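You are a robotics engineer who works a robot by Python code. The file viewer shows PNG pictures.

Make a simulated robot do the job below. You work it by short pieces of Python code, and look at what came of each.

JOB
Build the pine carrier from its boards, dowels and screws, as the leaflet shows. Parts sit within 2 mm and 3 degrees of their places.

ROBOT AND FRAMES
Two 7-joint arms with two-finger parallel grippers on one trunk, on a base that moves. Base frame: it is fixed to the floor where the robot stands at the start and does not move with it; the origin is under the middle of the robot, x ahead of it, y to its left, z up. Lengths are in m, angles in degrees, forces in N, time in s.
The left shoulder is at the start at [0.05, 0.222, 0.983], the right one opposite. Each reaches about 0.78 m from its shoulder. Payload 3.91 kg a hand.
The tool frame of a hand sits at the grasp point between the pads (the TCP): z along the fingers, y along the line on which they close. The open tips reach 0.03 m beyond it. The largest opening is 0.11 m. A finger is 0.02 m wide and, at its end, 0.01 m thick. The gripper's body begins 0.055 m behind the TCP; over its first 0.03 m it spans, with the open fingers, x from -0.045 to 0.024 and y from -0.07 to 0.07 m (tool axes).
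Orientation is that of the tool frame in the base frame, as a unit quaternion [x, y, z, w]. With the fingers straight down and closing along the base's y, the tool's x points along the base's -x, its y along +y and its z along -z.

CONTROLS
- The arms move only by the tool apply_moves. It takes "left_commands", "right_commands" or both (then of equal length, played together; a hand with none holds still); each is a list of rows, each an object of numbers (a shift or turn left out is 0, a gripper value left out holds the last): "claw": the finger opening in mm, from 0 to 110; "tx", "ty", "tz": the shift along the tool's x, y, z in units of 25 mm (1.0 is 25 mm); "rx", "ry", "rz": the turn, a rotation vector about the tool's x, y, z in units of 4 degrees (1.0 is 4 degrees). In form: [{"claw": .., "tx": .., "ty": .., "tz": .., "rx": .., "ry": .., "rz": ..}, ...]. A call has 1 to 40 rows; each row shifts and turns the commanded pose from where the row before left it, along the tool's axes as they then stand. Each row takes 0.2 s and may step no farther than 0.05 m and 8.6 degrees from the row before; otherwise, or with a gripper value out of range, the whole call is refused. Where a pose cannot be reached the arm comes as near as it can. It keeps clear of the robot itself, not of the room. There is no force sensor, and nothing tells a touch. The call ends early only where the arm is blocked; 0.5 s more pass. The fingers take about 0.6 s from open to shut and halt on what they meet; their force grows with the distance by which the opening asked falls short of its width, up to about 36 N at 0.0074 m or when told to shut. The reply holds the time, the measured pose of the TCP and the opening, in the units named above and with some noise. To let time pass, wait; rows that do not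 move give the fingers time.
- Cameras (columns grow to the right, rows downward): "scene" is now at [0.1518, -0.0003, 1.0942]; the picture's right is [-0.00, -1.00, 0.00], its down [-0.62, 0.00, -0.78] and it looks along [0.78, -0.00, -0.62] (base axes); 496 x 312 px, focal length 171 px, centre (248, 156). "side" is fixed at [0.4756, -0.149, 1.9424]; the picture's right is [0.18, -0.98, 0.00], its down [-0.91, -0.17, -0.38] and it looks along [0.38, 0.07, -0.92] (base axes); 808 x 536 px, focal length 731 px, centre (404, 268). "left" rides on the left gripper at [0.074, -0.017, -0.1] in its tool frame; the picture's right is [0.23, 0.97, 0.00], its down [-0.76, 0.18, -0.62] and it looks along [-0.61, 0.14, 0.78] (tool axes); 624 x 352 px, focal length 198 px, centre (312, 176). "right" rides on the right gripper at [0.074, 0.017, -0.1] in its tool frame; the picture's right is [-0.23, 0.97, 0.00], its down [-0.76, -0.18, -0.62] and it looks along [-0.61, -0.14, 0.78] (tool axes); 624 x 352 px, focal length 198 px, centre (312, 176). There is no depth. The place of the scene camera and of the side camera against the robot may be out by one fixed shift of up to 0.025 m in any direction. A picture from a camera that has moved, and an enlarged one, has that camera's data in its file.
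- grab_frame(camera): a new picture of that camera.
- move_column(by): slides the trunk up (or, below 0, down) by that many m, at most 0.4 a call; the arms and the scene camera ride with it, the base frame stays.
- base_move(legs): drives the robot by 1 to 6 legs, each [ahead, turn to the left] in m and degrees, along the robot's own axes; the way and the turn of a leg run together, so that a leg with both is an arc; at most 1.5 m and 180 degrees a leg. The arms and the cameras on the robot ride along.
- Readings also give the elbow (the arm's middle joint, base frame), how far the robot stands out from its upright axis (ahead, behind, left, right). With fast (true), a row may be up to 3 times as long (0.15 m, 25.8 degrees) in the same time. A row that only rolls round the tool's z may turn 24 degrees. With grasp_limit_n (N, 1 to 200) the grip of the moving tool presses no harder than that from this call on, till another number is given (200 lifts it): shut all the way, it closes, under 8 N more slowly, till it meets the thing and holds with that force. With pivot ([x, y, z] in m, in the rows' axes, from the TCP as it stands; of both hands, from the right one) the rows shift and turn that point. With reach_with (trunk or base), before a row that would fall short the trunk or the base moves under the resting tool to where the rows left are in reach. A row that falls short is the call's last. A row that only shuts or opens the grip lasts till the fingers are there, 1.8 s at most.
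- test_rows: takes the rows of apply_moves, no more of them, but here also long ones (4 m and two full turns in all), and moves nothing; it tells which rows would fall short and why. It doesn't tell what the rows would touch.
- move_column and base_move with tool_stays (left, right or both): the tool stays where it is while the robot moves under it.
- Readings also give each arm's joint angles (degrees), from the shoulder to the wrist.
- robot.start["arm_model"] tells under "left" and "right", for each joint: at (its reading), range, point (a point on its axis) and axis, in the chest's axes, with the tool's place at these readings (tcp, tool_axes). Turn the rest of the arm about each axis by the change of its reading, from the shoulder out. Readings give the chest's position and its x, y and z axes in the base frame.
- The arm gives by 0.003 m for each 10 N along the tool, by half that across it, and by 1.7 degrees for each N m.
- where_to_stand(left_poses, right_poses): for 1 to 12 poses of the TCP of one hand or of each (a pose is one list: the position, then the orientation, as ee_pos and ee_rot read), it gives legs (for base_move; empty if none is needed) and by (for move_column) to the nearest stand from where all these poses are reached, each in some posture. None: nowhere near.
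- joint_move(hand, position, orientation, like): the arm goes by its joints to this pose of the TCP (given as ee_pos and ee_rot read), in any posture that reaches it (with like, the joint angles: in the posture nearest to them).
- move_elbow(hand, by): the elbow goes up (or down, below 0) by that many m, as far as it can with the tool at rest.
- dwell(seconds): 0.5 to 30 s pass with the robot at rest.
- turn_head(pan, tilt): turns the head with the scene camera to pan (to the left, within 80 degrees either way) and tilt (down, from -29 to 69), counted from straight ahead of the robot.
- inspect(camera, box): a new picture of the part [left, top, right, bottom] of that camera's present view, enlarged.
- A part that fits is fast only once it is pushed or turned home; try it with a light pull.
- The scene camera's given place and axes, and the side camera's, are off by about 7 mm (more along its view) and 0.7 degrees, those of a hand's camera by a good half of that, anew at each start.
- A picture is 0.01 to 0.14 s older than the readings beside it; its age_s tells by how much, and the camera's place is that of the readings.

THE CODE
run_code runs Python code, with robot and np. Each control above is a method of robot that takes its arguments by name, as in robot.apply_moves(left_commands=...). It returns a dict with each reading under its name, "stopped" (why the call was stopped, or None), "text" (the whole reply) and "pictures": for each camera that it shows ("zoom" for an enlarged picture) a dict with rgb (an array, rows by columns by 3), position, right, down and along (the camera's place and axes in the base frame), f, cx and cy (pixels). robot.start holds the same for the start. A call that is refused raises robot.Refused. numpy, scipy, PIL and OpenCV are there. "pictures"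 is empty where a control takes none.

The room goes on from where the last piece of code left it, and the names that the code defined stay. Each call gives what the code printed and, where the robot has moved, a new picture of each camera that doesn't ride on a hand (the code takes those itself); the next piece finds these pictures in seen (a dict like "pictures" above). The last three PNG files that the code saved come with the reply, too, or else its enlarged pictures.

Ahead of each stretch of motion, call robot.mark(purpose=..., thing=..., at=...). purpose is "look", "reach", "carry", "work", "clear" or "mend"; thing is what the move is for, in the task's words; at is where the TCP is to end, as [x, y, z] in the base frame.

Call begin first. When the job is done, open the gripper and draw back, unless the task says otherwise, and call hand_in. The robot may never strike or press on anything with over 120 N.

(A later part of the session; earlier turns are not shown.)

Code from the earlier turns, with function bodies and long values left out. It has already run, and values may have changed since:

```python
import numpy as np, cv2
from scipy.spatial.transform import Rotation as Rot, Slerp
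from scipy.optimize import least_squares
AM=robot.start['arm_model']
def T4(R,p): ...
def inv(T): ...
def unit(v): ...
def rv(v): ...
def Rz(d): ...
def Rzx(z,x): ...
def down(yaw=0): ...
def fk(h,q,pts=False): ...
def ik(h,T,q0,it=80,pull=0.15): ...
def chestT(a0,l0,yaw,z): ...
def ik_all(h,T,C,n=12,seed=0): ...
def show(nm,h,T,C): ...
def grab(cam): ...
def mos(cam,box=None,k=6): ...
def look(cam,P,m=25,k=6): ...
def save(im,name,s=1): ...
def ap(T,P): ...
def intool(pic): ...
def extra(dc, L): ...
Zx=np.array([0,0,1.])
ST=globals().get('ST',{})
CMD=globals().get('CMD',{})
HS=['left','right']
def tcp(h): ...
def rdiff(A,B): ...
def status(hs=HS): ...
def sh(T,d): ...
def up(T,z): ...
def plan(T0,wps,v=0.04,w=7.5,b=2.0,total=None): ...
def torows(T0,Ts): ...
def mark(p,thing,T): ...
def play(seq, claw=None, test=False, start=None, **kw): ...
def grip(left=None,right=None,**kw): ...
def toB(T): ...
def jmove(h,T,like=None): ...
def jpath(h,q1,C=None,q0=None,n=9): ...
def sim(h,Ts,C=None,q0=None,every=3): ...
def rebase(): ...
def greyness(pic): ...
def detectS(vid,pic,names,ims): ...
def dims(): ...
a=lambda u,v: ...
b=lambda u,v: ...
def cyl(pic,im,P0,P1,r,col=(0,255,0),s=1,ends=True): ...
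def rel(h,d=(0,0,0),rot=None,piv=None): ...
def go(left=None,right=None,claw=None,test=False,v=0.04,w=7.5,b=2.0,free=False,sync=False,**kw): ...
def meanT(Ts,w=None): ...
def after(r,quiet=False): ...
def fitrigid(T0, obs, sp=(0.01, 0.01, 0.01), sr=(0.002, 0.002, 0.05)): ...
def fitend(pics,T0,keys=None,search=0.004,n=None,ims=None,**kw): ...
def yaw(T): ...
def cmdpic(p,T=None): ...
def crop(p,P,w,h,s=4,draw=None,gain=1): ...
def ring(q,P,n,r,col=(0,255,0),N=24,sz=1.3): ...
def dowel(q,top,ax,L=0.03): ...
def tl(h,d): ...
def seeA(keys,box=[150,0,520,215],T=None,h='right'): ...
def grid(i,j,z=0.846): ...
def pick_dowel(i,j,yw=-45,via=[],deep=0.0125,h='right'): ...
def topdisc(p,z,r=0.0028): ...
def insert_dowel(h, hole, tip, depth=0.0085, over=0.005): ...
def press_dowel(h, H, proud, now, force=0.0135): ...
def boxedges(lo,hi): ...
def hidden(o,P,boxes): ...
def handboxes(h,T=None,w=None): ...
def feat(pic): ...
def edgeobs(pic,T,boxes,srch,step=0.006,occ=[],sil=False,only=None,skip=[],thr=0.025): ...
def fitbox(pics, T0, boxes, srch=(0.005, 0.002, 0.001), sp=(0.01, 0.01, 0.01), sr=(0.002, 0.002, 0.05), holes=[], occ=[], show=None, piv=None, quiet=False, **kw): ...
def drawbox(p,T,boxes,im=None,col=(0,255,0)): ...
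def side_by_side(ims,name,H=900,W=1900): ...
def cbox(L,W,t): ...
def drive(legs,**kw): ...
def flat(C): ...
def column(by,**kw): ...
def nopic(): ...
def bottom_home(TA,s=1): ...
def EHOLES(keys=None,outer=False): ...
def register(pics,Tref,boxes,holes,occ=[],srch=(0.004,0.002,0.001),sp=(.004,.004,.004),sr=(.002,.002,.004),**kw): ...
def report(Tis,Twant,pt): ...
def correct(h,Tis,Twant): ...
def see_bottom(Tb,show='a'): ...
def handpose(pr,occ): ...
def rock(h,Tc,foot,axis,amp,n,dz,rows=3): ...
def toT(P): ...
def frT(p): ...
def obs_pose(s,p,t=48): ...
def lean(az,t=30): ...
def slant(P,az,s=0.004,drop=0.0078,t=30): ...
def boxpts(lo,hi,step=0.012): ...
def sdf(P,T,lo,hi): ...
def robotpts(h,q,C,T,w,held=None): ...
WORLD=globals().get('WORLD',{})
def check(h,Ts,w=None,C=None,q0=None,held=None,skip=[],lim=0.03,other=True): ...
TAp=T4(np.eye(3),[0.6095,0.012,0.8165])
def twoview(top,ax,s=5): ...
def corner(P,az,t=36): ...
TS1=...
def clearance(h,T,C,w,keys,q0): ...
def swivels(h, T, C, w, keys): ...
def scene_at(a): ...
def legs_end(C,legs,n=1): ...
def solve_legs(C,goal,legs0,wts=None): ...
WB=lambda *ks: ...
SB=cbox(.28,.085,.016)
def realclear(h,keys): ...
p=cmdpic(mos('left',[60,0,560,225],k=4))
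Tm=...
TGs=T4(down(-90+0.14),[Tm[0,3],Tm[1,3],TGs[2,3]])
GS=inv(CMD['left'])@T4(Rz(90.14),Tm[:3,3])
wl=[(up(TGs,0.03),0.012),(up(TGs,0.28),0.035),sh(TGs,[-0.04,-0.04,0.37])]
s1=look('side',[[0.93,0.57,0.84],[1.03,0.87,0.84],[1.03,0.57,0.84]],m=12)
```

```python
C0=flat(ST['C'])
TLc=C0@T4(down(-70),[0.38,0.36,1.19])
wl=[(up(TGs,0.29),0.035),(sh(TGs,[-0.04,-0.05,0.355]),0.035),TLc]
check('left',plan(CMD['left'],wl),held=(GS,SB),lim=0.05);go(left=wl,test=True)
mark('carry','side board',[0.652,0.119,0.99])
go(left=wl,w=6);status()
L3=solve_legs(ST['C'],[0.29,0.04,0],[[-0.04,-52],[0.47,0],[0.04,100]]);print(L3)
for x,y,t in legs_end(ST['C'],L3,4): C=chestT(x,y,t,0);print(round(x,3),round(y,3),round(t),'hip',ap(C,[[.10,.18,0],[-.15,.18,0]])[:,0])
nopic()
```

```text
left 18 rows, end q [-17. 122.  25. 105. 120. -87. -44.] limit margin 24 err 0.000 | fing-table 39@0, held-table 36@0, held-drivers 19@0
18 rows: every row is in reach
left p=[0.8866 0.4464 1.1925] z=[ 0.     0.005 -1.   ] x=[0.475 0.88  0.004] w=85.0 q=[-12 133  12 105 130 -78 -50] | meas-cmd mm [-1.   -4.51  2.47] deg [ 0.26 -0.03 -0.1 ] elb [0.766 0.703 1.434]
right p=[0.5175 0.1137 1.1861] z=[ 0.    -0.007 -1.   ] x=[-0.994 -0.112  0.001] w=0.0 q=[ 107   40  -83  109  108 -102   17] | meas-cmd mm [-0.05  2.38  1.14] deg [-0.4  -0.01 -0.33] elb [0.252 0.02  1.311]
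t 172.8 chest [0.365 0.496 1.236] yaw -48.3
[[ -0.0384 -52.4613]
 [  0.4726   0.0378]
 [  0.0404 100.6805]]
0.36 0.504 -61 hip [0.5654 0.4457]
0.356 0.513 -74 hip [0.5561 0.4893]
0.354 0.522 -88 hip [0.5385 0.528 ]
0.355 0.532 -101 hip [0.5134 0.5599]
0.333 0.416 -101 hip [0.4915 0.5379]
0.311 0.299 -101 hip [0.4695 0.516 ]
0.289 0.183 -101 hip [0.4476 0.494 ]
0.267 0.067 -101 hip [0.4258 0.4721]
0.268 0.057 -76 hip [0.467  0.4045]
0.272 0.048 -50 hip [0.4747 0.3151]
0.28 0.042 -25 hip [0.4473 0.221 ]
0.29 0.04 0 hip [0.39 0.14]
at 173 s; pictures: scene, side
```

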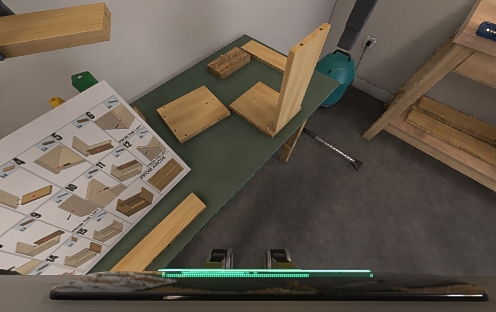

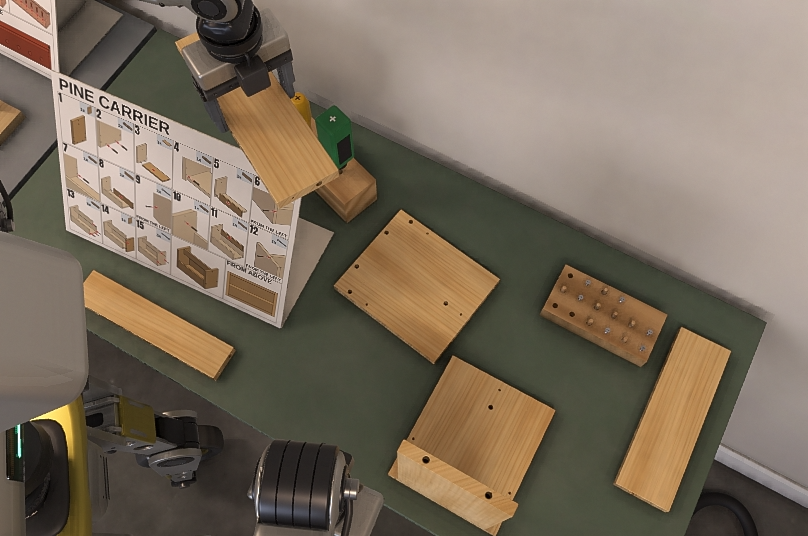

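```python
L3=solve_legs(ST['C'],[0.29,0.04,0],[[-0.045,-43],[0.53,0],[-0.09,91]],wts=[3,1,1,1,1,1/300]);print(L3)
drive(L3[:2]);status()
L4=solve_legs(ST['C'],[0.29,0.04,0],[[0,0],L3[2]],wts=[1,3,1,1/300]);print(L4)
if abs(L4[0,0])<0.015: L4=solve_legs(ST['C'],[0.29,0.04,0],[L3[2]])
drive(L4);status()
pl=mos('left',[60,0,560,225],k=3);save(pl,'a',0.8)
```

```text
[[ -0.0433 -42.9999]
 [  0.5452   0.    ]
 [ -0.0772  91.2569]]
left p=[ 0.6706 -0.406   1.1903] z=[ 0.003  0.003 -1.   ] x=[0.953 0.304 0.003] w=85.0 q=[-12 133  12 105 130 -78 -50] | meas-cmd mm [-2.7  -0.71  0.33] deg [ 0.17 -0.15 -0.07] elb [ 0.761 -0.137  1.432]
right p=[ 0.1749 -0.3904  1.1847] z=[-0.004 -0.003 -1.   ] x=[-0.792  0.61   0.002] w=0.0 q=[ 107   40  -83  109  108 -102   17] | meas-cmd mm [ 3.73  2.04 -0.33] deg [-0.16  0.24 -0.34] elb [-0.083 -0.269  1.311]
t 177.8 chest [ 0.329 -0.01   1.237] yaw -92.3
[[-0.0093 -0.    ]
 [-0.0629 92.2568]]
left p=[0.6693 0.3944 1.1918] z=[-0.002  0.002 -1.   ] x=[-0.34   0.941  0.002] w=85.0 q=[-12 132  12 105 130 -78 -50] | meas-cmd mm [ 2.95 -2.15  1.83] deg [ 0.1   0.11 -0.03] elb [0.397 0.477 1.432]
right p=[ 0.672  -0.1025  1.1858] z=[ 0.004 -0.005 -1.   ] x=[-0.579 -0.815  0.002] w=0.0 q=[ 107   40  -83  109  108 -102   17] | meas-cmd mm [-0.29  3.14  0.76] deg [-0.29 -0.22 -0.27] elb [ 0.564 -0.361  1.305]
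t 182.2 chest [0.284 0.037 1.236] yaw -0.1
at 182 s; pictures: scene, side, a.png
```

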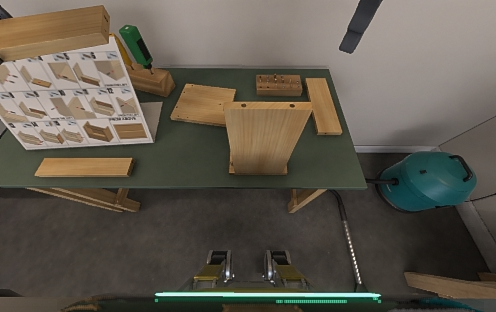

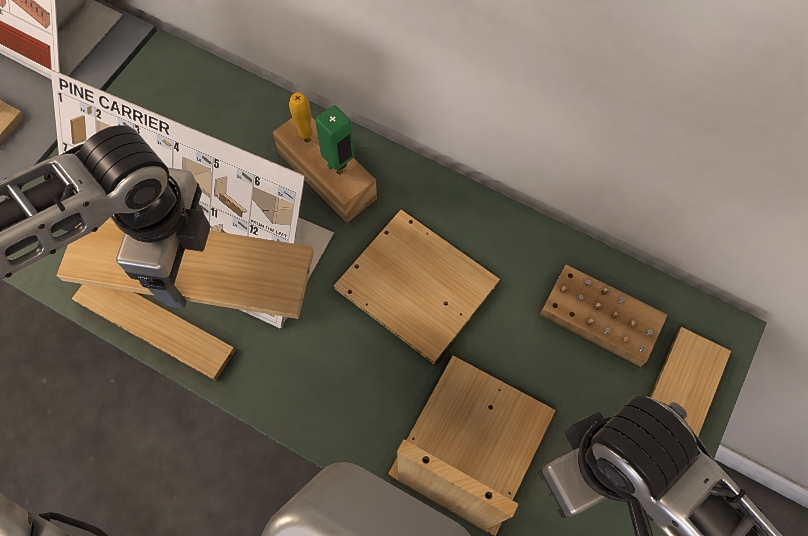

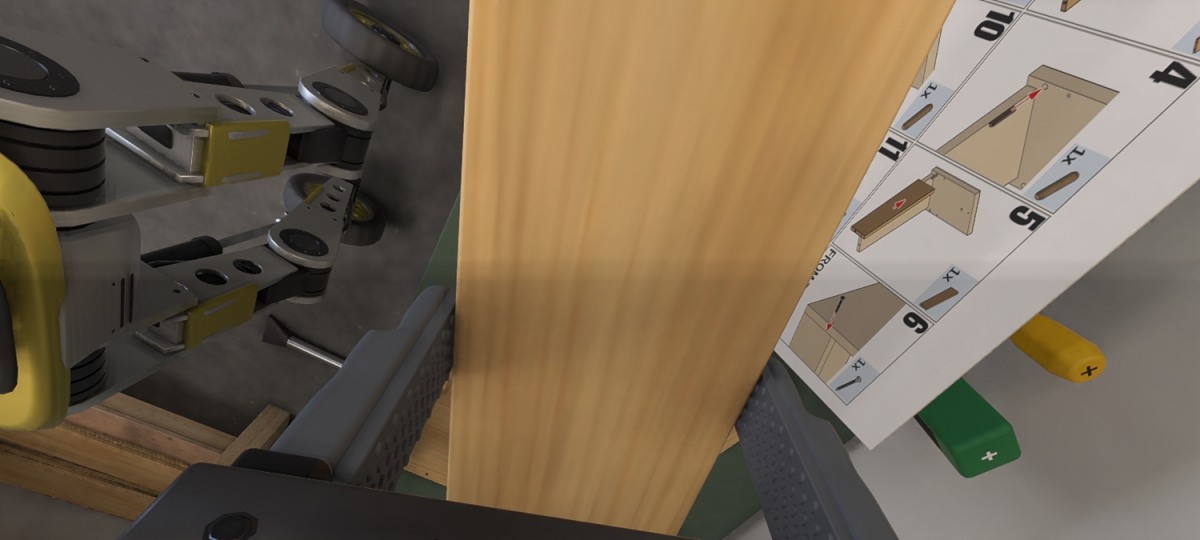

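```python
status()
print({k:(v[0][:3,3].round(3),len(v[1])) for k,v in WORLD.items()})
print(GS,SB)
ps=grab('side');pc=grab('scene');pl=grab('left');pr=grab('right')
save(ps,'a',1.6);save(pc,'b',2.4);side_by_side([pl,pr],'c',H=500)
```

```text
left p=[0.6693 0.3944 1.1918] z=[-0.002  0.002 -1.   ] x=[-0.34   0.941  0.002] w=85.0 q=[-12 132  12 105 130 -78 -50] | meas-cmd mm [ 2.95 -2.15  1.83] deg [ 0.1   0.11 -0.03] elb [0.397 0.477 1.432]
right p=[ 0.672  -0.1025  1.1858] z=[ 0.004 -0.005 -1.   ] x=[-0.579 -0.815  0.002] w=0.0 q=[ 107   40  -83  109  108 -102   17] | meas-cmd mm [-0.29  3.14  0.76] deg [-0.29 -0.22 -0.27] elb [ 0.564 -0.361  1.305]
t 182.2 chest [0.284 0.037 1.236] yaw -0.1
{'table': (array([0., 0., 0.]), 1), 'wall': (array([0., 0., 0.]), 1), 'leaflet': (array([0.727, 0.371, 0.802]), 1), 'drivers': (array([0.997, 0.414, 0.8  ]), 3), 'block': (array([0., 0., 0.]), 1), 'B': (array([0.919, 0.316, 0.817]), 1), 'handle': (array([0.63 , 0.555, 0.808]), 1), 'side2': (array([ 0.904, -0.245,  0.807]), 1), 'asm': (array([0.61 , 0.012, 0.816]), 2)}
[[ 1.      0.      0.     -0.    ]
 [ 0.     -1.      0.      0.    ]
 [ 0.      0.     -1.      0.0249]
 [ 0.      0.      0.      1.    ]] [([-0.14, -0.0425, -0.008], [0.14, 0.0425, 0.008])]
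at 182 s; pictures: a.png, b.png, c.png
```

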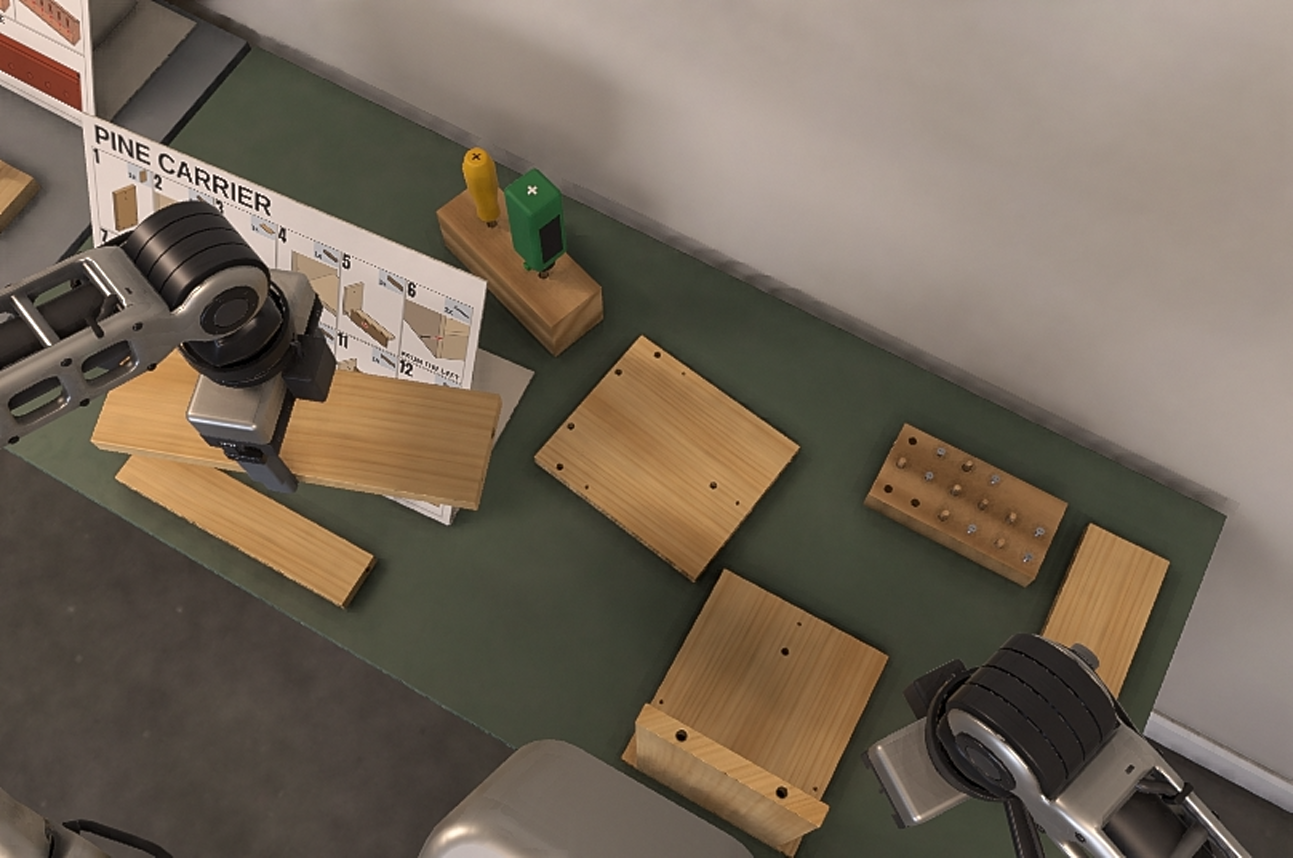

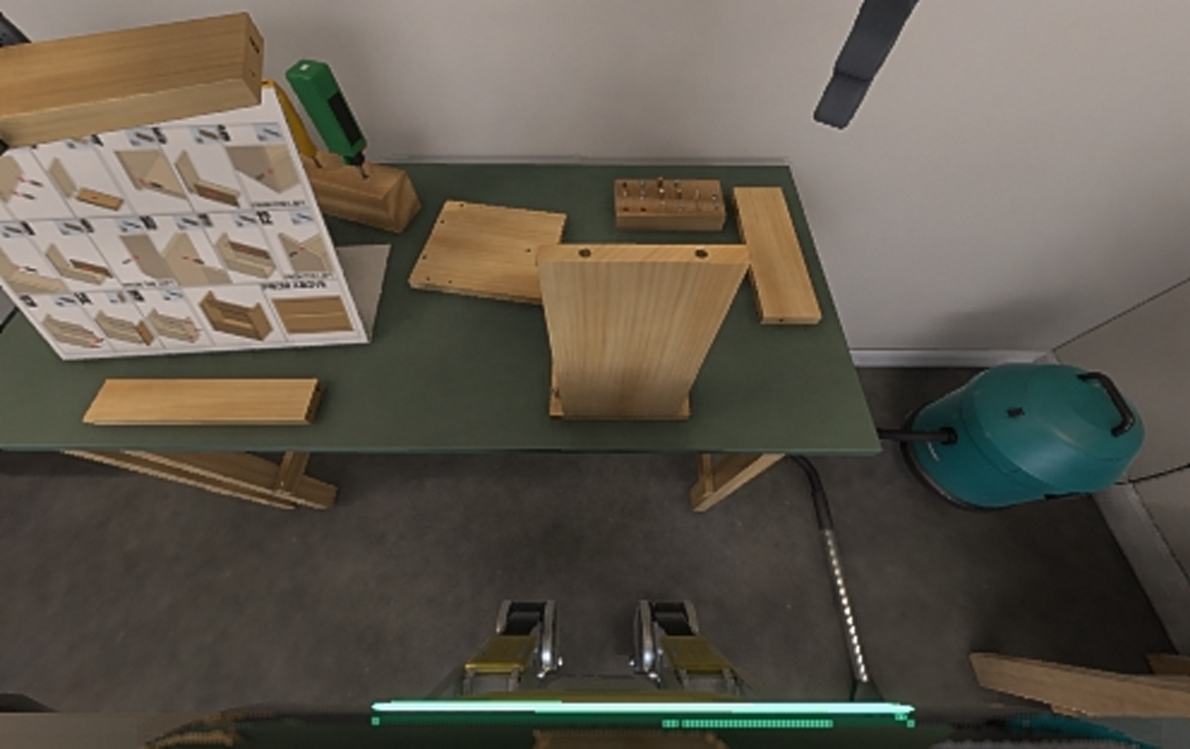

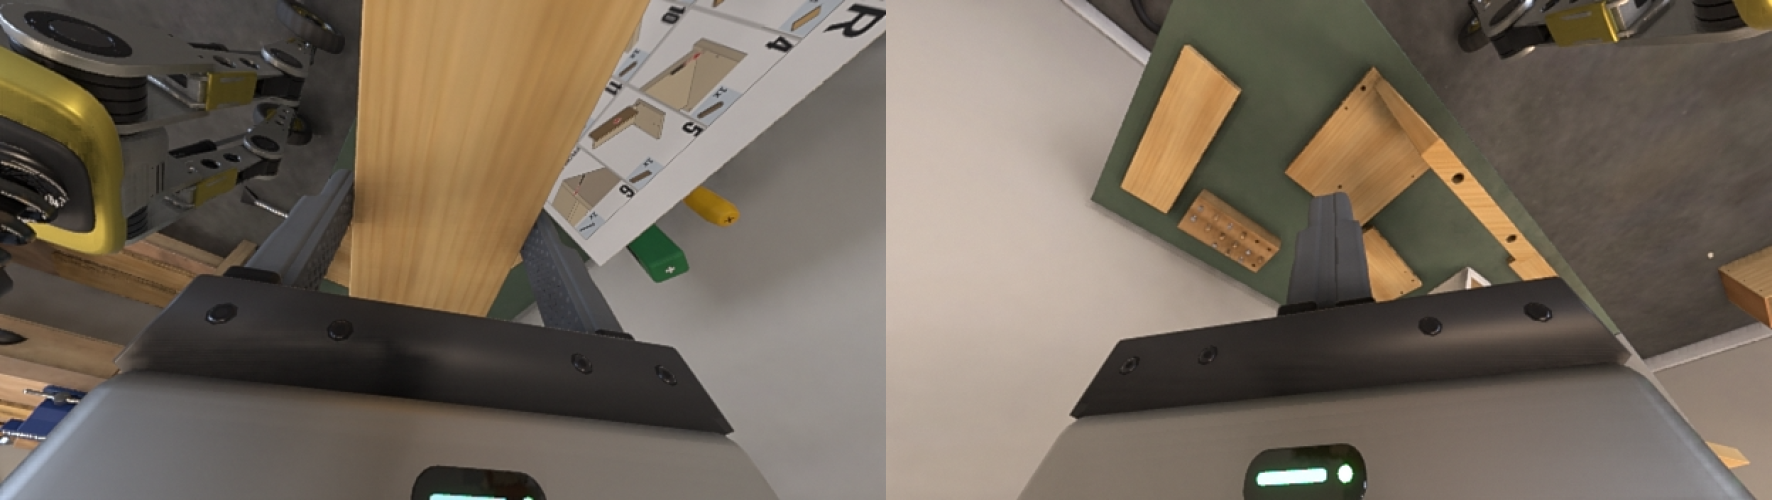

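```python
for h in HS: CMD[h]=ST[h].copy()
SH_=lambda e:[([e*.14,-.0145,0],[e,0,0],.004),([e*.14,.0215,0],[e,0,0],.0015)]
pl=mos('left',[200,0,480,230],k=4)
Tb=fitbox([intool(pl)],GS,SB,occ=handboxes('left',np.eye(4)),srch=(0.003,0.001,0.001),sp=(1e-4,.002,.002),sr=(.003,.02,.02),sil=True,show='a')
Tw=ST['left']@GS
pc=look('scene',ap(Tw,np.array([[-.14,-.04,0],[-.14,.04,0],[0,0,0]])),m=12)
ps=look('side',ap(Tw,np.array([[-.14,-.04,0],[-.14,.04,0],[.14,-.04,0],[.14,.04,0]])),m=15,k=3)
Tb2=fitbox([pc,ps],Tw,SB,holes=SH_(-1),occ=handboxes('left'),srch=(0.005,0.002,0.001),sp=(.004,.004,.004),sr=(.01,.01,.01),show='b')
print((inv(ST['left'])@Tb2).round(4))
RL=Rzx([0,-1,0],[0,0,1])
def side_home(TA,s): return TA@T4(np.array([[0,1.,0],[0,0,1],[1,0,0]]),[.0425,s*.082,.14])
print((side_home(TAp,1)@inv(GS)).round(4))
Tf=side_home(TAp,1)@inv(GS)
w1=sh(Tf,[0,0.03,0.06]);w2=sh(Tf,[0,0.005,0.027])
Ts=plan(CMD['left'],[w1,(w2,0.015)])
q=check('left',Ts,held=(GS,SB))
sim('left',Ts)
go(left=[w1,(w2,0.015)],test=True)
show('L place','left',Tf,ST['C'])
```

```text
box p [ 0.     -0.0001  0.0244] shift mm [ 0.   -0.11 -0.41] rot [-0.   -0.25  0.34] sd [0.1  0.06 0.16] [0.17 0.18 0.07] holes 0
    0y-z+:0.00(18) 0y+z+:0.00(15)
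box p [0.6691 0.3971 1.1675] shift mm [-0.14  2.72  0.48] rot [-0.22  0.25 -0.3 ] sd [0.09 0.08 0.1 ] [0.05 0.06 0.05] holes 1
    0y-z+:-0.01(21) 0y+z-:-0.23(9) 0y+z+:0.16(19) 0x-z-:-0.08(14) 0x-z+:0.72(2) 0x-y-:-0.09(2) 0x-y+:-0.23(2) 1y-z+:-0.33(21) 1y+z-:-0.16(32) 1y+z+:-0.08(32) 1x-z-:0.36(14) 1x-z+:0.36(5) 1x+z+:0.24(12) 1x-y-:-0.17(2) 1x-y+:0.00(2) 1x+y+:-0.21(2)
[[ 1.      0.0053  0.0021  0.0026]
 [ 0.0052 -1.      0.0055  0.0008]
 [ 0.0021 -0.0055 -1.      0.0244]
 [ 0.      0.      0.      1.    ]]
[[ 0.     -1.      0.      0.652 ]
 [ 0.      0.     -1.      0.1189]
 [ 1.      0.      0.      0.9565]
 [ 0.      0.      0.      1.    ]]
left 27 rows, end q [-66. 118.  60. 112. 164. -38.  38.] limit margin 0 err 0.396 | fing-asm 8@26, held-asm 6@26
   0 [-17. 126.  23. 104. 124. -85. -44.] err 0.000 elb [0.41 0.5  1.4 ]
   3 [-33. 127.  34.  98. 131. -93. -28.] err 0.000 elb [0.45 0.49 1.39]
   6 [-46. 130.  39.  91. 142. -97. -14.] err 0.000 elb [0.49 0.48 1.36]
   9 [-57. 131.  43.  86. 153. -97.   1.] err 0.000 elb [0.52 0.47 1.34]
   12 [-66. 131.  44.  85. 164. -94.  14.] err 0.004 elb [0.53 0.47 1.31]
   13 [-66. 130.  46.  85. 164. -92.  18.] err 0.036 elb [0.53 0.48 1.31]
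   14 [-66. 129.  47.  86. 164. -89.  23.] err 0.066 elb [0.52 0.48 1.3 ]
   15 [-66. 128.  48.  87. 164. -86.  27.] err 0.095 elb [0.52 0.48 1.3 ]
   16 [-66. 126.  49.  88. 164. -82.  31.] err 0.124 elb [0.51 0.49 1.3 ]
   17 [-66. 125.  50.  90. 164. -77.  34.] err 0.152 elb [0.51 0.49 1.3 ]
   18 [-66. 123.  51.  93. 164. -72.  38.] err 0.180 elb [0.5 0.5 1.3]
   19 [-66. 122.  52.  96. 164. -67.  40.] err 0.209 elb [0.49 0.5  1.29]
   20 [-66. 120.  53.  99. 164. -61.  42.] err 0.240 elb [0.49 0.51 1.29]
   21 [-66. 118.  55. 103. 164. -54.  44.] err 0.276 elb [0.48 0.51 1.29]
   22 [-66. 116.  56. 107. 164. -47.  44.] err 0.314 elb [0.47 0.52 1.29]
   23 [-66. 116.  58. 109. 164. -43.  42.] err 0.347 elb [0.47 0.52 1.29]
   24 [-66. 117.  59. 110. 164. -40.  40.] err 0.371 elb [0.48 0.52 1.29]
   25 [-66. 117.  60. 111. 164. -38.  38.] err 0.389 elb [0.48 0.52 1.29]
   26 [-66. 118.  60. 112. 164. -38.  38.] err 0.396 elb [0.48 0.52 1.29]
27 rows: left hand would fall short: row 14, 15, 16, 17, 18, 19, 20, 21, 22, 23, 24, 25, 26 (row 14: joint 1, 5 at its end (1 is at the shoulder); short by 0.013 m and 8.0 degrees; another posture of the arm reaches the last pose; with reach_with the robot looks for a place from which the rows are in reach)
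L place
    [  23.   48.  -54.   95.  -30.   53. -109.] 49 [0.429 0.469 1.045]
    [  5.  28. -19.  95. -62.  71. -90.] 44 [0.376 0.393 0.972]
    [  3.  21. -11.  95. 111. -78.  93.] 37 [0.369 0.364 0.958]
at 182 s; pictures: scene, side, a.png, b.png
```

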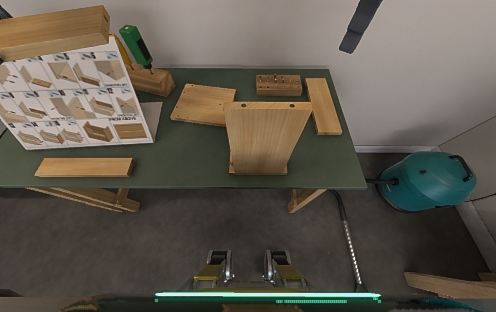

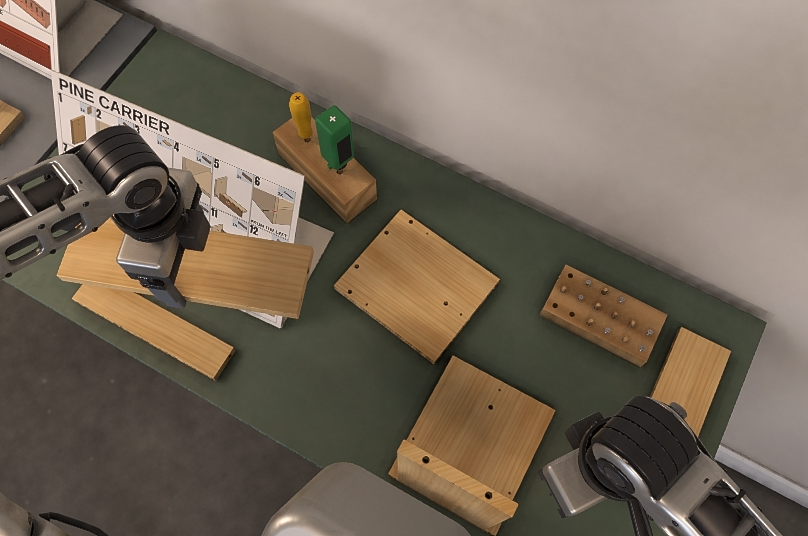

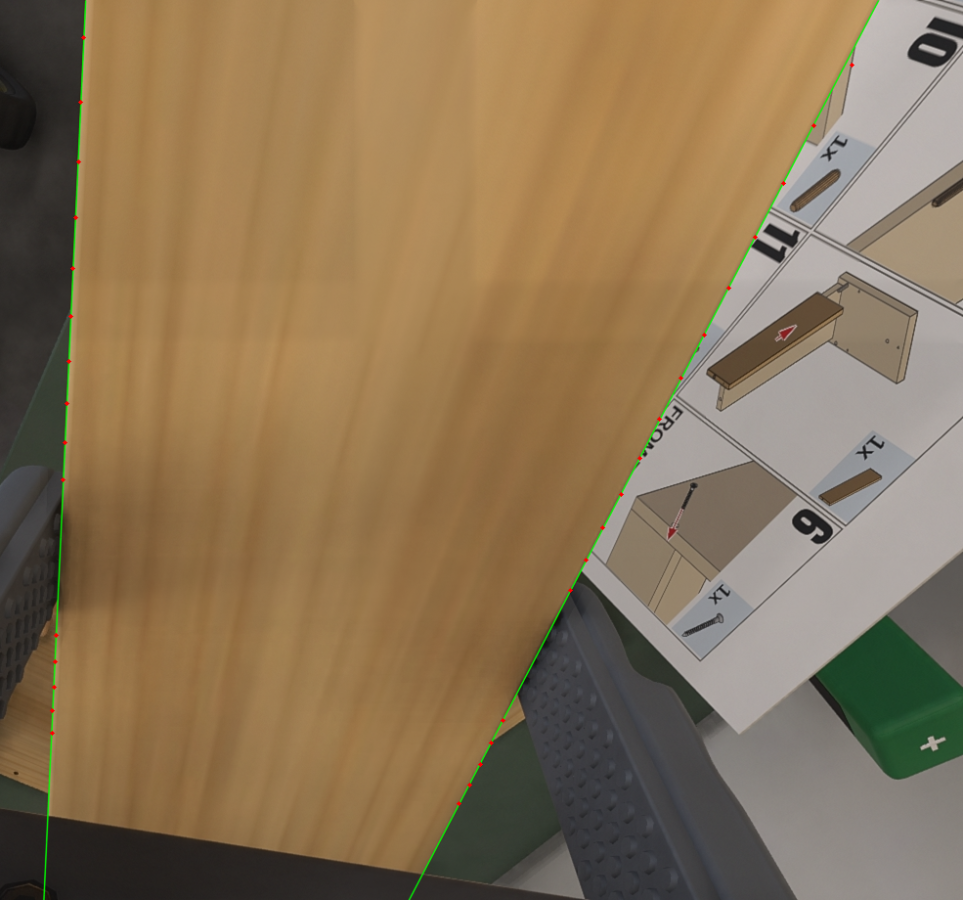

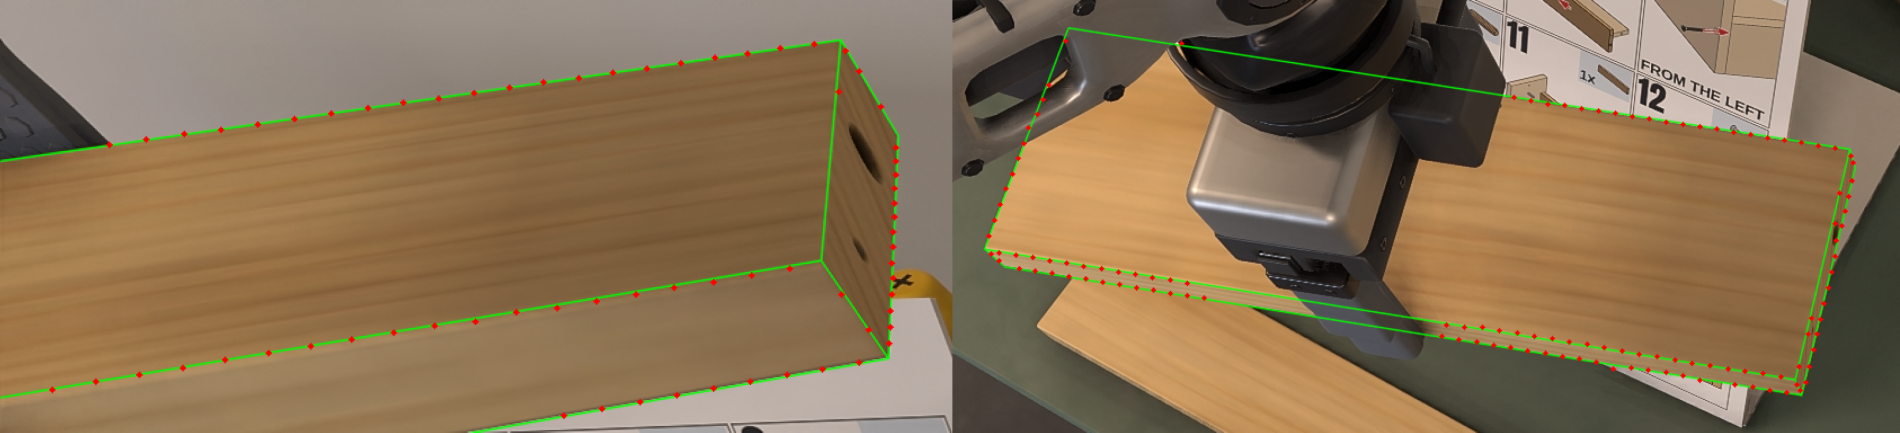

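```python
GS0=GS.copy();GS=T4(rv([0,-0.15,0.32])@GS0[:3,:3],[0.0015,0,0.0244])
print(np.array(AM['left']['range']).T);print(np.array(AM['right']['range']).T)
Tf=side_home(TAp,1)@inv(GS)
def flipT(T,ang,c,d=(0,0,0)):
    R=rv([0,-ang,0]);return sh(T4(R@T[:3,:3],c+R@(T[:3,3]-c)),np.array(d,float))
cF=np.array([0.678,0.012,0.9487])
for q0,m,e in ik_all('left',Tf,ST['C'],n=20)[:5]:
    print('start',q0.round())
    sim('left',[flipT(Tf,a_,cF,[0,0,0.03*np.sin(np.radians(a_))]) for a_ in np.arange(0,181,7.5)],q0=q0,every=6) if q0[5]>0 else print(ik('left',inv(ST['C'])@flipT(Tf,20,cF),q0)[0].round())
nopic()
```

```text
[[ -66.  -23. -147.    2. -164. -115. -172.]
 [ 170.  147.  147.  144.  164.  115.  172.]]
[[ -66.  -23. -147.    2. -164. -115. -172.]
 [ 170.  147.  147.  144.  164.  115.  172.]]
start [  23.   48.  -54.   95.  -30.   53. -109.]
   0 [  21.   47.  -51.   95.  -32.   54. -108.] err 0.000 elb [0.43 0.47 1.04]
   6 [   7.   31.  -24.   94.  -57.   68. -137.] err 0.000 elb [0.39 0.41 0.98]
   12 [   6.   12.   -3.   90.  -78.   87. -172.] err 0.015 elb [0.38 0.32 0.95]
   13 [   6.    7.    2.   89.  -83.   92. -172.] err 0.051 elb [0.39 0.3  0.94]
   14 [   7.    4.    5.   88.  -86.   95. -172.] err 0.090 elb [0.39 0.28 0.94]
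   15 [   8.    3.    6.   87.  -87.   96. -172.] err 0.131 elb [0.4  0.28 0.94]
   16 [   9.    3.    6.   86.  -88.   96. -172.] err 0.172 elb [0.4  0.28 0.94]
   17 [   9.    3.    6.   85.  -88.   96. -172.] err 0.213 elb [0.4  0.28 0.95]
   18 [  10.    3.    6.   84.  -88.   97. -172.] err 0.254 elb [0.41 0.28 0.95]
   19 [  10.    3.    6.   83.  -88.   97. -172.] err 0.294 elb [0.41 0.27 0.95]
   20 [  11.    2.    7.   82.  -89.   97. -172.] err 0.335 elb [0.41 0.27 0.95]
   21 [  11.    2.    7.   82.  -89.   97. -172.] err 0.376 elb [0.41 0.27 0.95]
   22 [  12.    2.    7.   81.  -89.   97. -172.] err 0.416 elb [0.41 0.27 0.95]
   23 [  12.    2.    7.   81.  -89.   97. -172.] err 0.457 elb [0.42 0.27 0.95]
   24 [  12.    2.    7.   80.  -89.   97. -172.] err 0.497 elb [0.42 0.27 0.95]
start [  5.  28. -19.  95. -62.  71. -90.]
   0 [  6.  29. -21.  95. -60.  70. -91.] err 0.000 elb [0.38 0.4  0.98]
   6 [   5.   26.  -18.   94.  -63.   73. -134.] err 0.000 elb [0.38 0.39 0.97]
   12 [   6.   12.   -3.   90.  -78.   87. -172.] err 0.015 elb [0.38 0.32 0.95]
   13 [   6.    7.    2.   89.  -83.   92. -172.] err 0.051 elb [0.39 0.3  0.94]
   14 [   7.    4.    5.   88.  -86.   95. -172.] err 0.090 elb [0.39 0.28 0.94]
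   15 [   8.    3.    6.   87.  -87.   96. -172.] err 0.131 elb [0.4  0.28 0.94]
   16 [   9.    3.    6.   86.  -88.   96. -172.] err 0.172 elb [0.4  0.28 0.94]
   17 [   9.    3.    6.   85.  -88.   96. -172.] err 0.213 elb [0.4  0.28 0.95]
   18 [  10.    3.    6.   84.  -88.   97. -172.] err 0.254 elb [0.41 0.28 0.95]
   19 [  10.    3.    6.   83.  -88.   97. -172.] err 0.294 elb [0.41 0.27 0.95]
   20 [  11.    2.    7.   82.  -89.   97. -172.] err 0.335 elb [0.41 0.27 0.95]
   21 [  11.    2.    7.   82.  -89.   97. -172.] err 0.376 elb [0.41 0.27 0.95]
   22 [  12.    2.    7.   81.  -89.   97. -172.] err 0.416 elb [0.41 0.27 0.95]
   23 [  12.    2.    7.   81.  -89.   97. -172.] err 0.457 elb [0.42 0.27 0.95]
   24 [  12.    2.    7.   80.  -89.   97. -172.] err 0.497 elb [0.42 0.27 0.95]
start [  3.  21. -11.  95. 111. -78.  93.]
[  3.  22. -13.  93. 112. -77.  71.]
start [  75.   47. -129.   95. -148.  -54.   25.]
[  74.   46. -129.   93. -148.  -55.    5.]
at 182 s; pictures: none, as the robot has not moved
```

```python
def jcheck(h,q1,w=None,held=None,C=None,q0=None,n=25,lim=0.06,pr=6):
    C=ST['C'] if C is None else C;q0=np.array(ST[h+'_joint angles'] if q0 is None else q0);w=ST[h+'_gripper_width'] if w is None else w;best={}
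    W=dict(WORLD);W['chest']=(C,[([-.1,-.13,-.12],[.14,.13,.06]),([-.1,-.15,-.55],[.10,.15,-.12]),([0,-.06,.06],[.18,.06,.26])])
    for i,u in enumerate(np.linspace(0,1,n)):
        q=q0+(np.array(q1)-q0)*u;T=C@fk(h,q)
        if pr and i%pr==0: print('  ',i,T[:3,3].round(3),'z',T[:3,2].round(2),'x',T[:3,0].round(2))
        for part,(P,r) in robotpts(h,q,C,T,w,held).items():
            for k,(To,bx) in W.items():
                if k=='chest' and part=='upper': continue
                d=min((sdf(P,To,lo,hi)-r).min() for lo,hi in bx)
                if d<best.get((part,k),(lim,))[0]: best[(part,k)]=(d,i)
    print(h,'joint path:',', '.join('%s-%s %.0f@%d'%(*k,v[0]*1e3,v[1]) for k,v in best.items()))
w1=sh(Tf,[0,0.05,0.06])
for like in ([3,21,-11,95,111,-78,93],[10,40,-35,100,135,-62,80]):
    q1,e=ik('left',inv(ST['C'])@w1,like,pull=0.0);print(q1.round(),e);jcheck('left',q1,held=(GS,SB),pr=3)
nopic()
```

```text
[  3.  28.  -4. 102. 117. -80. 102.] 2.7755575615628914e-17
   0 [0.669 0.395 1.192] z [-0.  0. -1.] x [-0.34  0.94  0.  ]
   3 [0.662 0.41  1.162] z [ 0.02 -0.19 -0.98] x [-0.68  0.72 -0.15]
   6 [0.655 0.412 1.126] z [ 0.03 -0.37 -0.93] x [-0.9   0.39 -0.19]
   9 [0.65  0.401 1.09 ] z [ 0.05 -0.55 -0.84] x [-1.    0.04 -0.09]
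   12 [0.648 0.376 1.055] z [ 0.06 -0.7  -0.71] x [-0.96 -0.23  0.14]
   15 [0.648 0.338 1.027] z [ 0.06 -0.83 -0.56] x [-0.82 -0.36  0.44]
   18 [0.649 0.288 1.009] z [ 0.06 -0.92 -0.38] x [-0.59 -0.34  0.73]
   21 [0.651 0.231 1.005] z [ 0.04 -0.98 -0.19] x [-0.31 -0.2   0.93]
   24 [0.652 0.168 1.015] z [ 0. -1.  0.] x [0.01 0.   1.  ]
left joint path: held-leaflet 42@15, held-table 56@21, fing-asm 53@24, held-asm 50@24
[ 11.  49. -29. 102. 140. -62.  87.] 0.0
   0 [0.669 0.395 1.192] z [-0.  0. -1.] x [-0.34  0.94  0.  ]
   3 [0.662 0.409 1.162] z [ 0.02 -0.19 -0.98] x [-0.68  0.72 -0.15]
   6 [0.656 0.411 1.129] z [ 0.04 -0.39 -0.92] x [-0.9   0.39 -0.2 ]
   9 [0.652 0.399 1.094] z [ 0.06 -0.56 -0.83] x [-0.99  0.04 -0.1 ]
   12 [0.651 0.374 1.062] z [ 0.08 -0.71 -0.7 ] x [-0.96 -0.23  0.13]
   15 [0.652 0.337 1.036] z [ 0.08 -0.84 -0.54] x [-0.83 -0.36  0.43]
   18 [0.654 0.288 1.017] z [ 0.07 -0.93 -0.37] x [-0.6  -0.33  0.73]
   21 [0.654 0.231 1.01 ] z [ 0.04 -0.98 -0.18] x [-0.32 -0.19  0.93]
   24 [0.652 0.168 1.015] z [ 0. -1.  0.] x [0.01 0.   1.  ]
left joint path: held-leaflet 42@15, fing-asm 53@24, held-asm 50@24
at 182 s; pictures: none, as the robot has not moved
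```

```python
def swv(h,q,C=None):
    C=ST['C'] if C is None else C;F,P,A=fk(h,q,True);P=ap(C,P);S=P[1];W=P[5];E=P[3];n=unit(W-S);upv=unit(Zx-n*n[2]);sd=np.cross(upv,n)*(1 if h=='left' else -1)
    return np.degrees(np.arctan2((E-S)@sd,(E-S)@upv))
def ikS(h,T,C,sw,q0):
    rg=np.array(AM[h]['range']);Tc=inv(C)@T
    def f(q):
        F=fk(h,q);return np.r_[(F[:3,3]-Tc[:3,3])*100,rdiff(F,Tc)/2,((swv(h,q,C)-sw+180)%360-180)/10]
    s=least_squares(f,np.clip(q0,rg[:,0]+1,rg[:,1]-1),bounds=(rg[:,0],rg[:,1]),max_nfev=40);return s.x,np.abs(s.fun).max()
def fam(nm,h,T,C,sws=(30,60,90,120,150)):
    print(nm);rs=np.random.RandomState(1)
    for sw in sws:
        out=[]
        for q0 in ([20,50,-40,95,100,-60,0],[20,50,-40,95,-100,-60,0],[20,50,-40,95,0,60,90],[20,50,-40,95,0,60,-90],[90,50,-80,95,100,-60,0],[90,50,-80,95,-60,60,0],[0,120,0,95,130,-60,0],[0,120,0,95,-50,60,100]):
            q,e=ikS(h,T,C,sw,q0)
            if e<0.02 and not any(np.abs(q-o).max()<10 for o in out): out.append(q)
        print('  sw',sw,' '.join(str(q.round().astype(int)) for q in out))
C=ST['C']
fam('L side cam up','left',Tf,C,(90,120,150))
RR=Rzx([0,1,0],[0,0,1]);TRg=T4(RR,[0.6175,-0.05,0.957])
fam('R edge cam up','right',TRg,C,(90,120,150))
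fam('R press','right',T4(down(90),[0.638,0.094,1.12]),C,(60,90))
C2=chestT(0.41,0.06,0,1.236)
fam('L driver','left',T4(down(-17),[0.997,0.414,1.01]),C2,(30,60,90))
fam('L drive','left',T4(down(-17),[0.72,0.094,1.26]),C2,(60,90,120))
fam('R screw pick','right',T4(down(0),[1.0,-0.036,0.86]),C2,(60,90))
nopic()
```

```text
L side cam up
  sw 90 [  41   53  -80   94   -8   49 -126]
  sw 120 [ 14  41 -39  95 137 -58  79] [  14   41  -39   95  -43   58 -101]
  sw 150 [  3  22 -12  95 112 -77  93] [  3  22 -12  95 -68  77 -87]
R edge cam up
  sw 90 [  35   57  -76  102  -10   47 -126]
  sw 120 [  6  43 -34 102 134 -58  80] [   6   43  -34  102  -46   58 -100]
  sw 150 [ -4  22  -9 102 110 -78  94] [ -4  22  -9 102 -70  78 -86]
R press
  sw 60 [ 119    4 -105   97  118  -75   -5]
  sw 90 [ 97   5 -83  97  98 -97   2]
L driver
  sw 30 
  sw 60 [  99   33 -124   46  117  -75  -10] [  99   33 -124   46  -63   75  170]
  sw 90 [ 86  37 -89  46  89 -87  -7]
L drive
  sw 60 [136  22 -98 106 134 -89  63] [ 136   22  -98  106  -46   89 -117]
  sw 90 [ 111   19  -70  106  118 -109   78] [ 111   19  -70  106  -62  109 -102]
  sw 120 
R screw pick
  sw 60 [  76   -5 -124   17  117  -67   21] [  76   -5 -124   17  -63   67 -159]
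  sw 90 [ 72  -4 -94  17  87 -72  22] [  72   -4  -94   17  -93   72 -158]
at 182 s; pictures: none, as the robot has not moved
```

```python
w1=sh(Tf,[-0.008,0.05,0.06]);w2=sh(Tf,[0,0.005,0.028])
q1,e=ik('left',inv(ST['C'])@w1,[8,42,-20,103,132,-68,92],pull=0.0);print(q1.round());jcheck('left',q1,held=(GS,SB),pr=0)
TRo=T4(down(115),[0.70,0.0,1.185])
check('right',plan(CMD['right'],[TRo]),lim=0.06)
mark('carry','side',w2)
jmove('left',w1,like=q1);status(['left'])
go(left=[(w2,0.015)],right=[TRo],w=8)
status()
pl=grab('left');pr=grab('right');side_by_side([pl,pr],'c',H=500)
```

```text
[  5.  44. -19. 104. 132. -67.  93.]
left joint path: held-leaflet 46@14, held-table 59@21, fing-asm 53@24, held-asm 50@24
right 11 rows, end q [114.  20. -94.  93. 113. -93. -43.] limit margin 17 err 0.000 | 
Traceback (most recent call last):
  File "code89", line 6, in <module>
    jmove('left',w1,like=q1);status(['left'])
    ~~~~~^^^^^^^^^^^^^^^^^^^
Refused: it found no way there; nothing moved
at 182 s; pictures: scene, side
```

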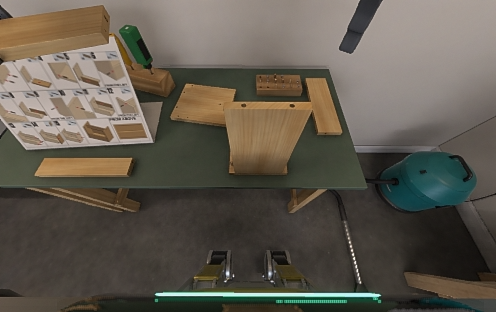

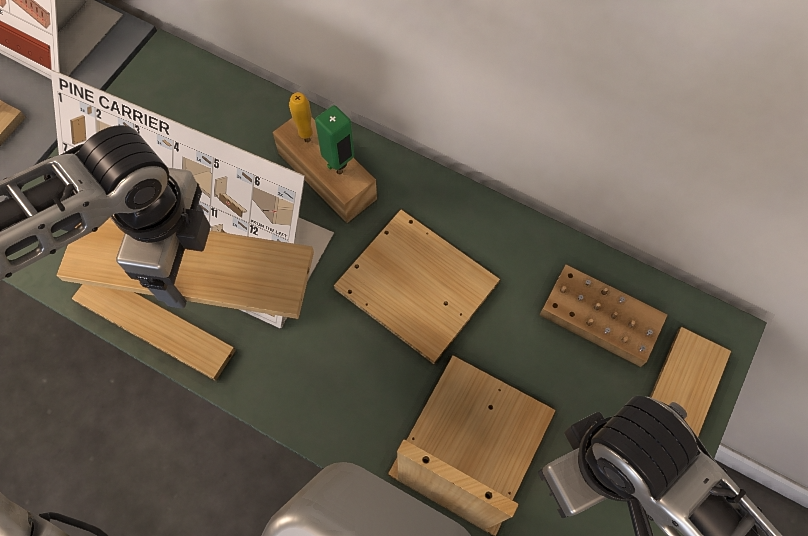

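```python
q0=np.array(ST['left_joint angles'])
def jT(h,q0,q1,u,C=None): return (ST['C'] if C is None else C)@fk(h,q0+(np.array(q1)-q0)*u)
def blend(A,B,u): return T4(Slerp([0,1],Rot.from_matrix([A[:3,:3],B[:3,:3]]))(u).as_matrix(),A[:3,3]*(1-u)+B[:3,3]*u)
for k in (1.0,0.6,0.3):
    wp=[blend(blend(CMD['left'],w1,u),jT('left',q0,q1,u),k) for u in (0.25,0.5,0.75)]+[w1,(w2,0.015)]
    print(k,end=' ');go(left=wp,test=True,w=8)
# lower and nearer first, turn later
for mid in ([0.62,0.33,1.06],[0.60,0.30,1.10],[0.66,0.25,1.15]):
    M=blend(CMD['left'],w1,0.3);M[:3,3]=mid;print(mid,end=' ');go(left=[M,w1,(w2,0.015)],test=True,w=8)
nopic()
```

```text
1.0 29 rows: left hand would fall short: row 19, 20, 21, 22, 23, 24, 25, 26, 27, 28 (row 19: joint 1, 5 at its end (1 is at the shoulder); short by 0.019 m and 8.0 degrees; another posture of the arm reaches the last pose; with reach_with the robot looks for a place from which the rows are in reach)
0.6 28 rows: left hand would fall short: row 17, 18, 19, 20, 21, 22, 23, 24, 25, 26, 27 (row 17: joint 1, 5 at its end (1 is at the shoulder); short by 0.014 m and 7.0 degrees; another posture of the arm reaches the last pose; with reach_with the robot looks for a place from which the rows are in reach)
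0.3 27 rows: left hand would fall short: row 15, 16, 17, 18, 19, 20, 21, 22, 23, 24, 25, 26 (row 15: joint 1, 5 at its end (1 is at the shoulder); short by 0.013 m and 7.0 degrees; another posture of the arm reaches the last pose; with reach_with the robot looks for a place from which the rows are in reach)
[0.62, 0.33, 1.06] 27 rows: left hand would fall short: row 13, 14, 15, 16, 17, 18, 19, 20, 21, 22, 23, 24, 25, 26 (row 13: joint 1, 5 at its end (1 is at the shoulder); short by 0.006 m and 4.0 degrees; another posture of the arm reaches the last pose; with reach_with the robot looks for a place from which the rows are in reach)
[0.6, 0.3, 1.1] 27 rows: left hand would fall short: row 14, 15, 16, 17, 18, 19, 20, 21, 22, 23, 24, 25, 26 (row 14: joint 1, 5 at its end (1 is at the shoulder); short by 0.01 m and 7.0 degrees; another posture of the arm reaches the last pose; with reach_with the robot looks for a place from which the rows are in reach)
[0.66, 0.25, 1.15] 27 rows: left hand would fall short: row 13, 14, 15, 16, 17, 18, 19, 20, 21, 22, 23, 24, 25, 26 (row 13: joint 1, 5 at its end (1 is at the shoulder); short by 0.009 m and 7.0 degrees; another posture of the arm reaches the last pose; with reach_with the robot looks for a place from which the rows are in reach)
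at 182 s; pictures: scene, side
```

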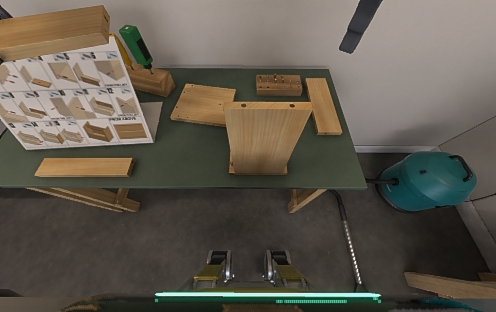

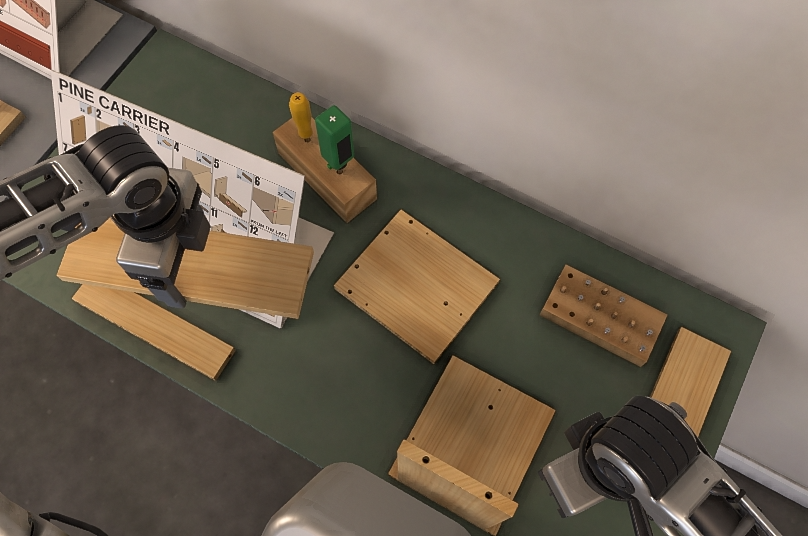

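```python
def selfm(h,T,q,sws,C=None):
    C=ST['C'] if C is None else C
    for sw in sws:
        q,e=ikS(h,T,C,sw,q);print('   sw',sw,q.round(),'e %.2f'%e,ap(C,fk(h,q,True)[1][3]).round(3))
    return q
print(swv('left',q0))
qq=selfm('left',CMD['left'],q0,range(55,111,10))
M=blend(CMD['left'],w1,0.3);q3=sim('left',plan(CMD['left'],[M]),every=100);print(swv('left',q3))
qq=selfm('left',M,q3,range(65,131,10))
nopic()
```

```text
53.90626533944711
   sw 55 [-12. 132.  13. 105. 129. -78. -50.] e 0.00 [0.397 0.479 1.428]
   sw 65 [-16. 124.  23. 105. 122. -85. -45.] e 0.00 [0.402 0.501 1.398]
   sw 75 [-24. 117.  35. 105. 116. -92. -41.] e 0.00 [0.409 0.518 1.364]
   sw 85 [-37. 112.  54. 105. 111. -99. -38.] e 0.00 [0.42  0.53  1.329]
   sw 95 [ -58.  109.   79.  105.  105. -107.  -35.] e 0.00 [0.433 0.535 1.294]
   sw 105 [ -66.  108.   90.  105.  104. -110.  -35.] e 0.64 [0.438 0.535 1.281]
   0 [-17. 125.  22. 104. 124. -85. -44.] err 0.000 elb [0.41 0.5  1.4 ]
   8 [-48. 130.  39.  90. 144. -98. -11.] err 0.000 elb [0.5  0.48 1.36]
60.98931824835324
   sw 65 [-51. 128.  45.  90. 141. -99.  -9.] e 0.00 [0.496 0.485 1.346]
   sw 75 [ -61.  124.   59.   90.  135. -104.   -3.] e 0.00 [0.497 0.497 1.315]
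   sw 85 [ -66.  122.   68.   90.  133. -107.   -1.] e 0.50 [0.497 0.502 1.299]
   sw 95 [ -66.  122.   68.   90.  132. -107.   -0.] e 1.45 [0.495 0.503 1.299]
   sw 105 [ -66.  121.   68.   91.  132. -107.   -0.] e 2.41 [0.494 0.504 1.298]
   sw 115 [ -66.  121.   69.   91.  132. -107.    0.] e 3.37 [0.493 0.505 1.298]
   sw 125 [ -66.  121.   69.   91.  132. -107.    1.] e 4.33 [0.491 0.506 1.297]
at 182 s; pictures: none, as the robot has not moved
```

```python
mark('carry','side',w2)
done=False
for p in ([0.63,0.19,1.06],[0.61,0.21,1.10],[0.58,0.24,1.14]):
    w1=T4(Tf[:3,:3],p);q1,e=ikS('left',w1,ST['C'],135,[8,42,-20,103,132,-68,92]);print(p,q1.round(),e);jcheck('left',q1,held=(GS,SB),pr=0,lim=0.1)
    try:
        jmove('left',w1,like=q1);done=True;break
    except robot.Refused as ex: print('refused',ex)
status()
```

```text
[0.63, 0.19, 1.06] [ -0.  38.  -3. 111. 126. -75. 105.] 2.220446049250313e-14
left joint path: held-leaflet 65@12, held-table 99@20, held-asm 72@24, fing-asm 78@24
refused it found no way there; nothing moved
[0.61, 0.21, 1.1] [ -3.  40.   6. 118. 129. -77. 112.] 9.992007221626409e-14
left joint path: held-leaflet 83@11, held-chest 88@18, fing-asm 98@24, held-asm 92@24
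refused it found no way there; nothing moved
[0.58, 0.24, 1.14] [ -9.  42.  19. 123. 135. -81. 118.] 3.893774191965349e-12
left joint path: held-chest 74@18
refused it found no way there; nothing moved
left p=[0.6693 0.3944 1.1918] z=[-0.002  0.002 -1.   ] x=[-0.34   0.941  0.002] w=85.0 q=[-12 132  12 105 130 -78 -50] | meas-cmd mm [0. 0. 0.] deg [0. 0. 0.] elb [0.397 0.477 1.432]
right p=[ 0.672  -0.1025  1.1858] z=[ 0.004 -0.005 -1.   ] x=[-0.579 -0.815  0.002] w=0.0 q=[ 107   40  -83  109  108 -102   17] | meas-cmd mm [0. 0. 0.] deg [0. 0. 0.] elb [ 0.564 -0.361  1.305]
t 182.2 chest [0.284 0.037 1.236] yaw -0.1
at 182 s; pictures: scene, side
```

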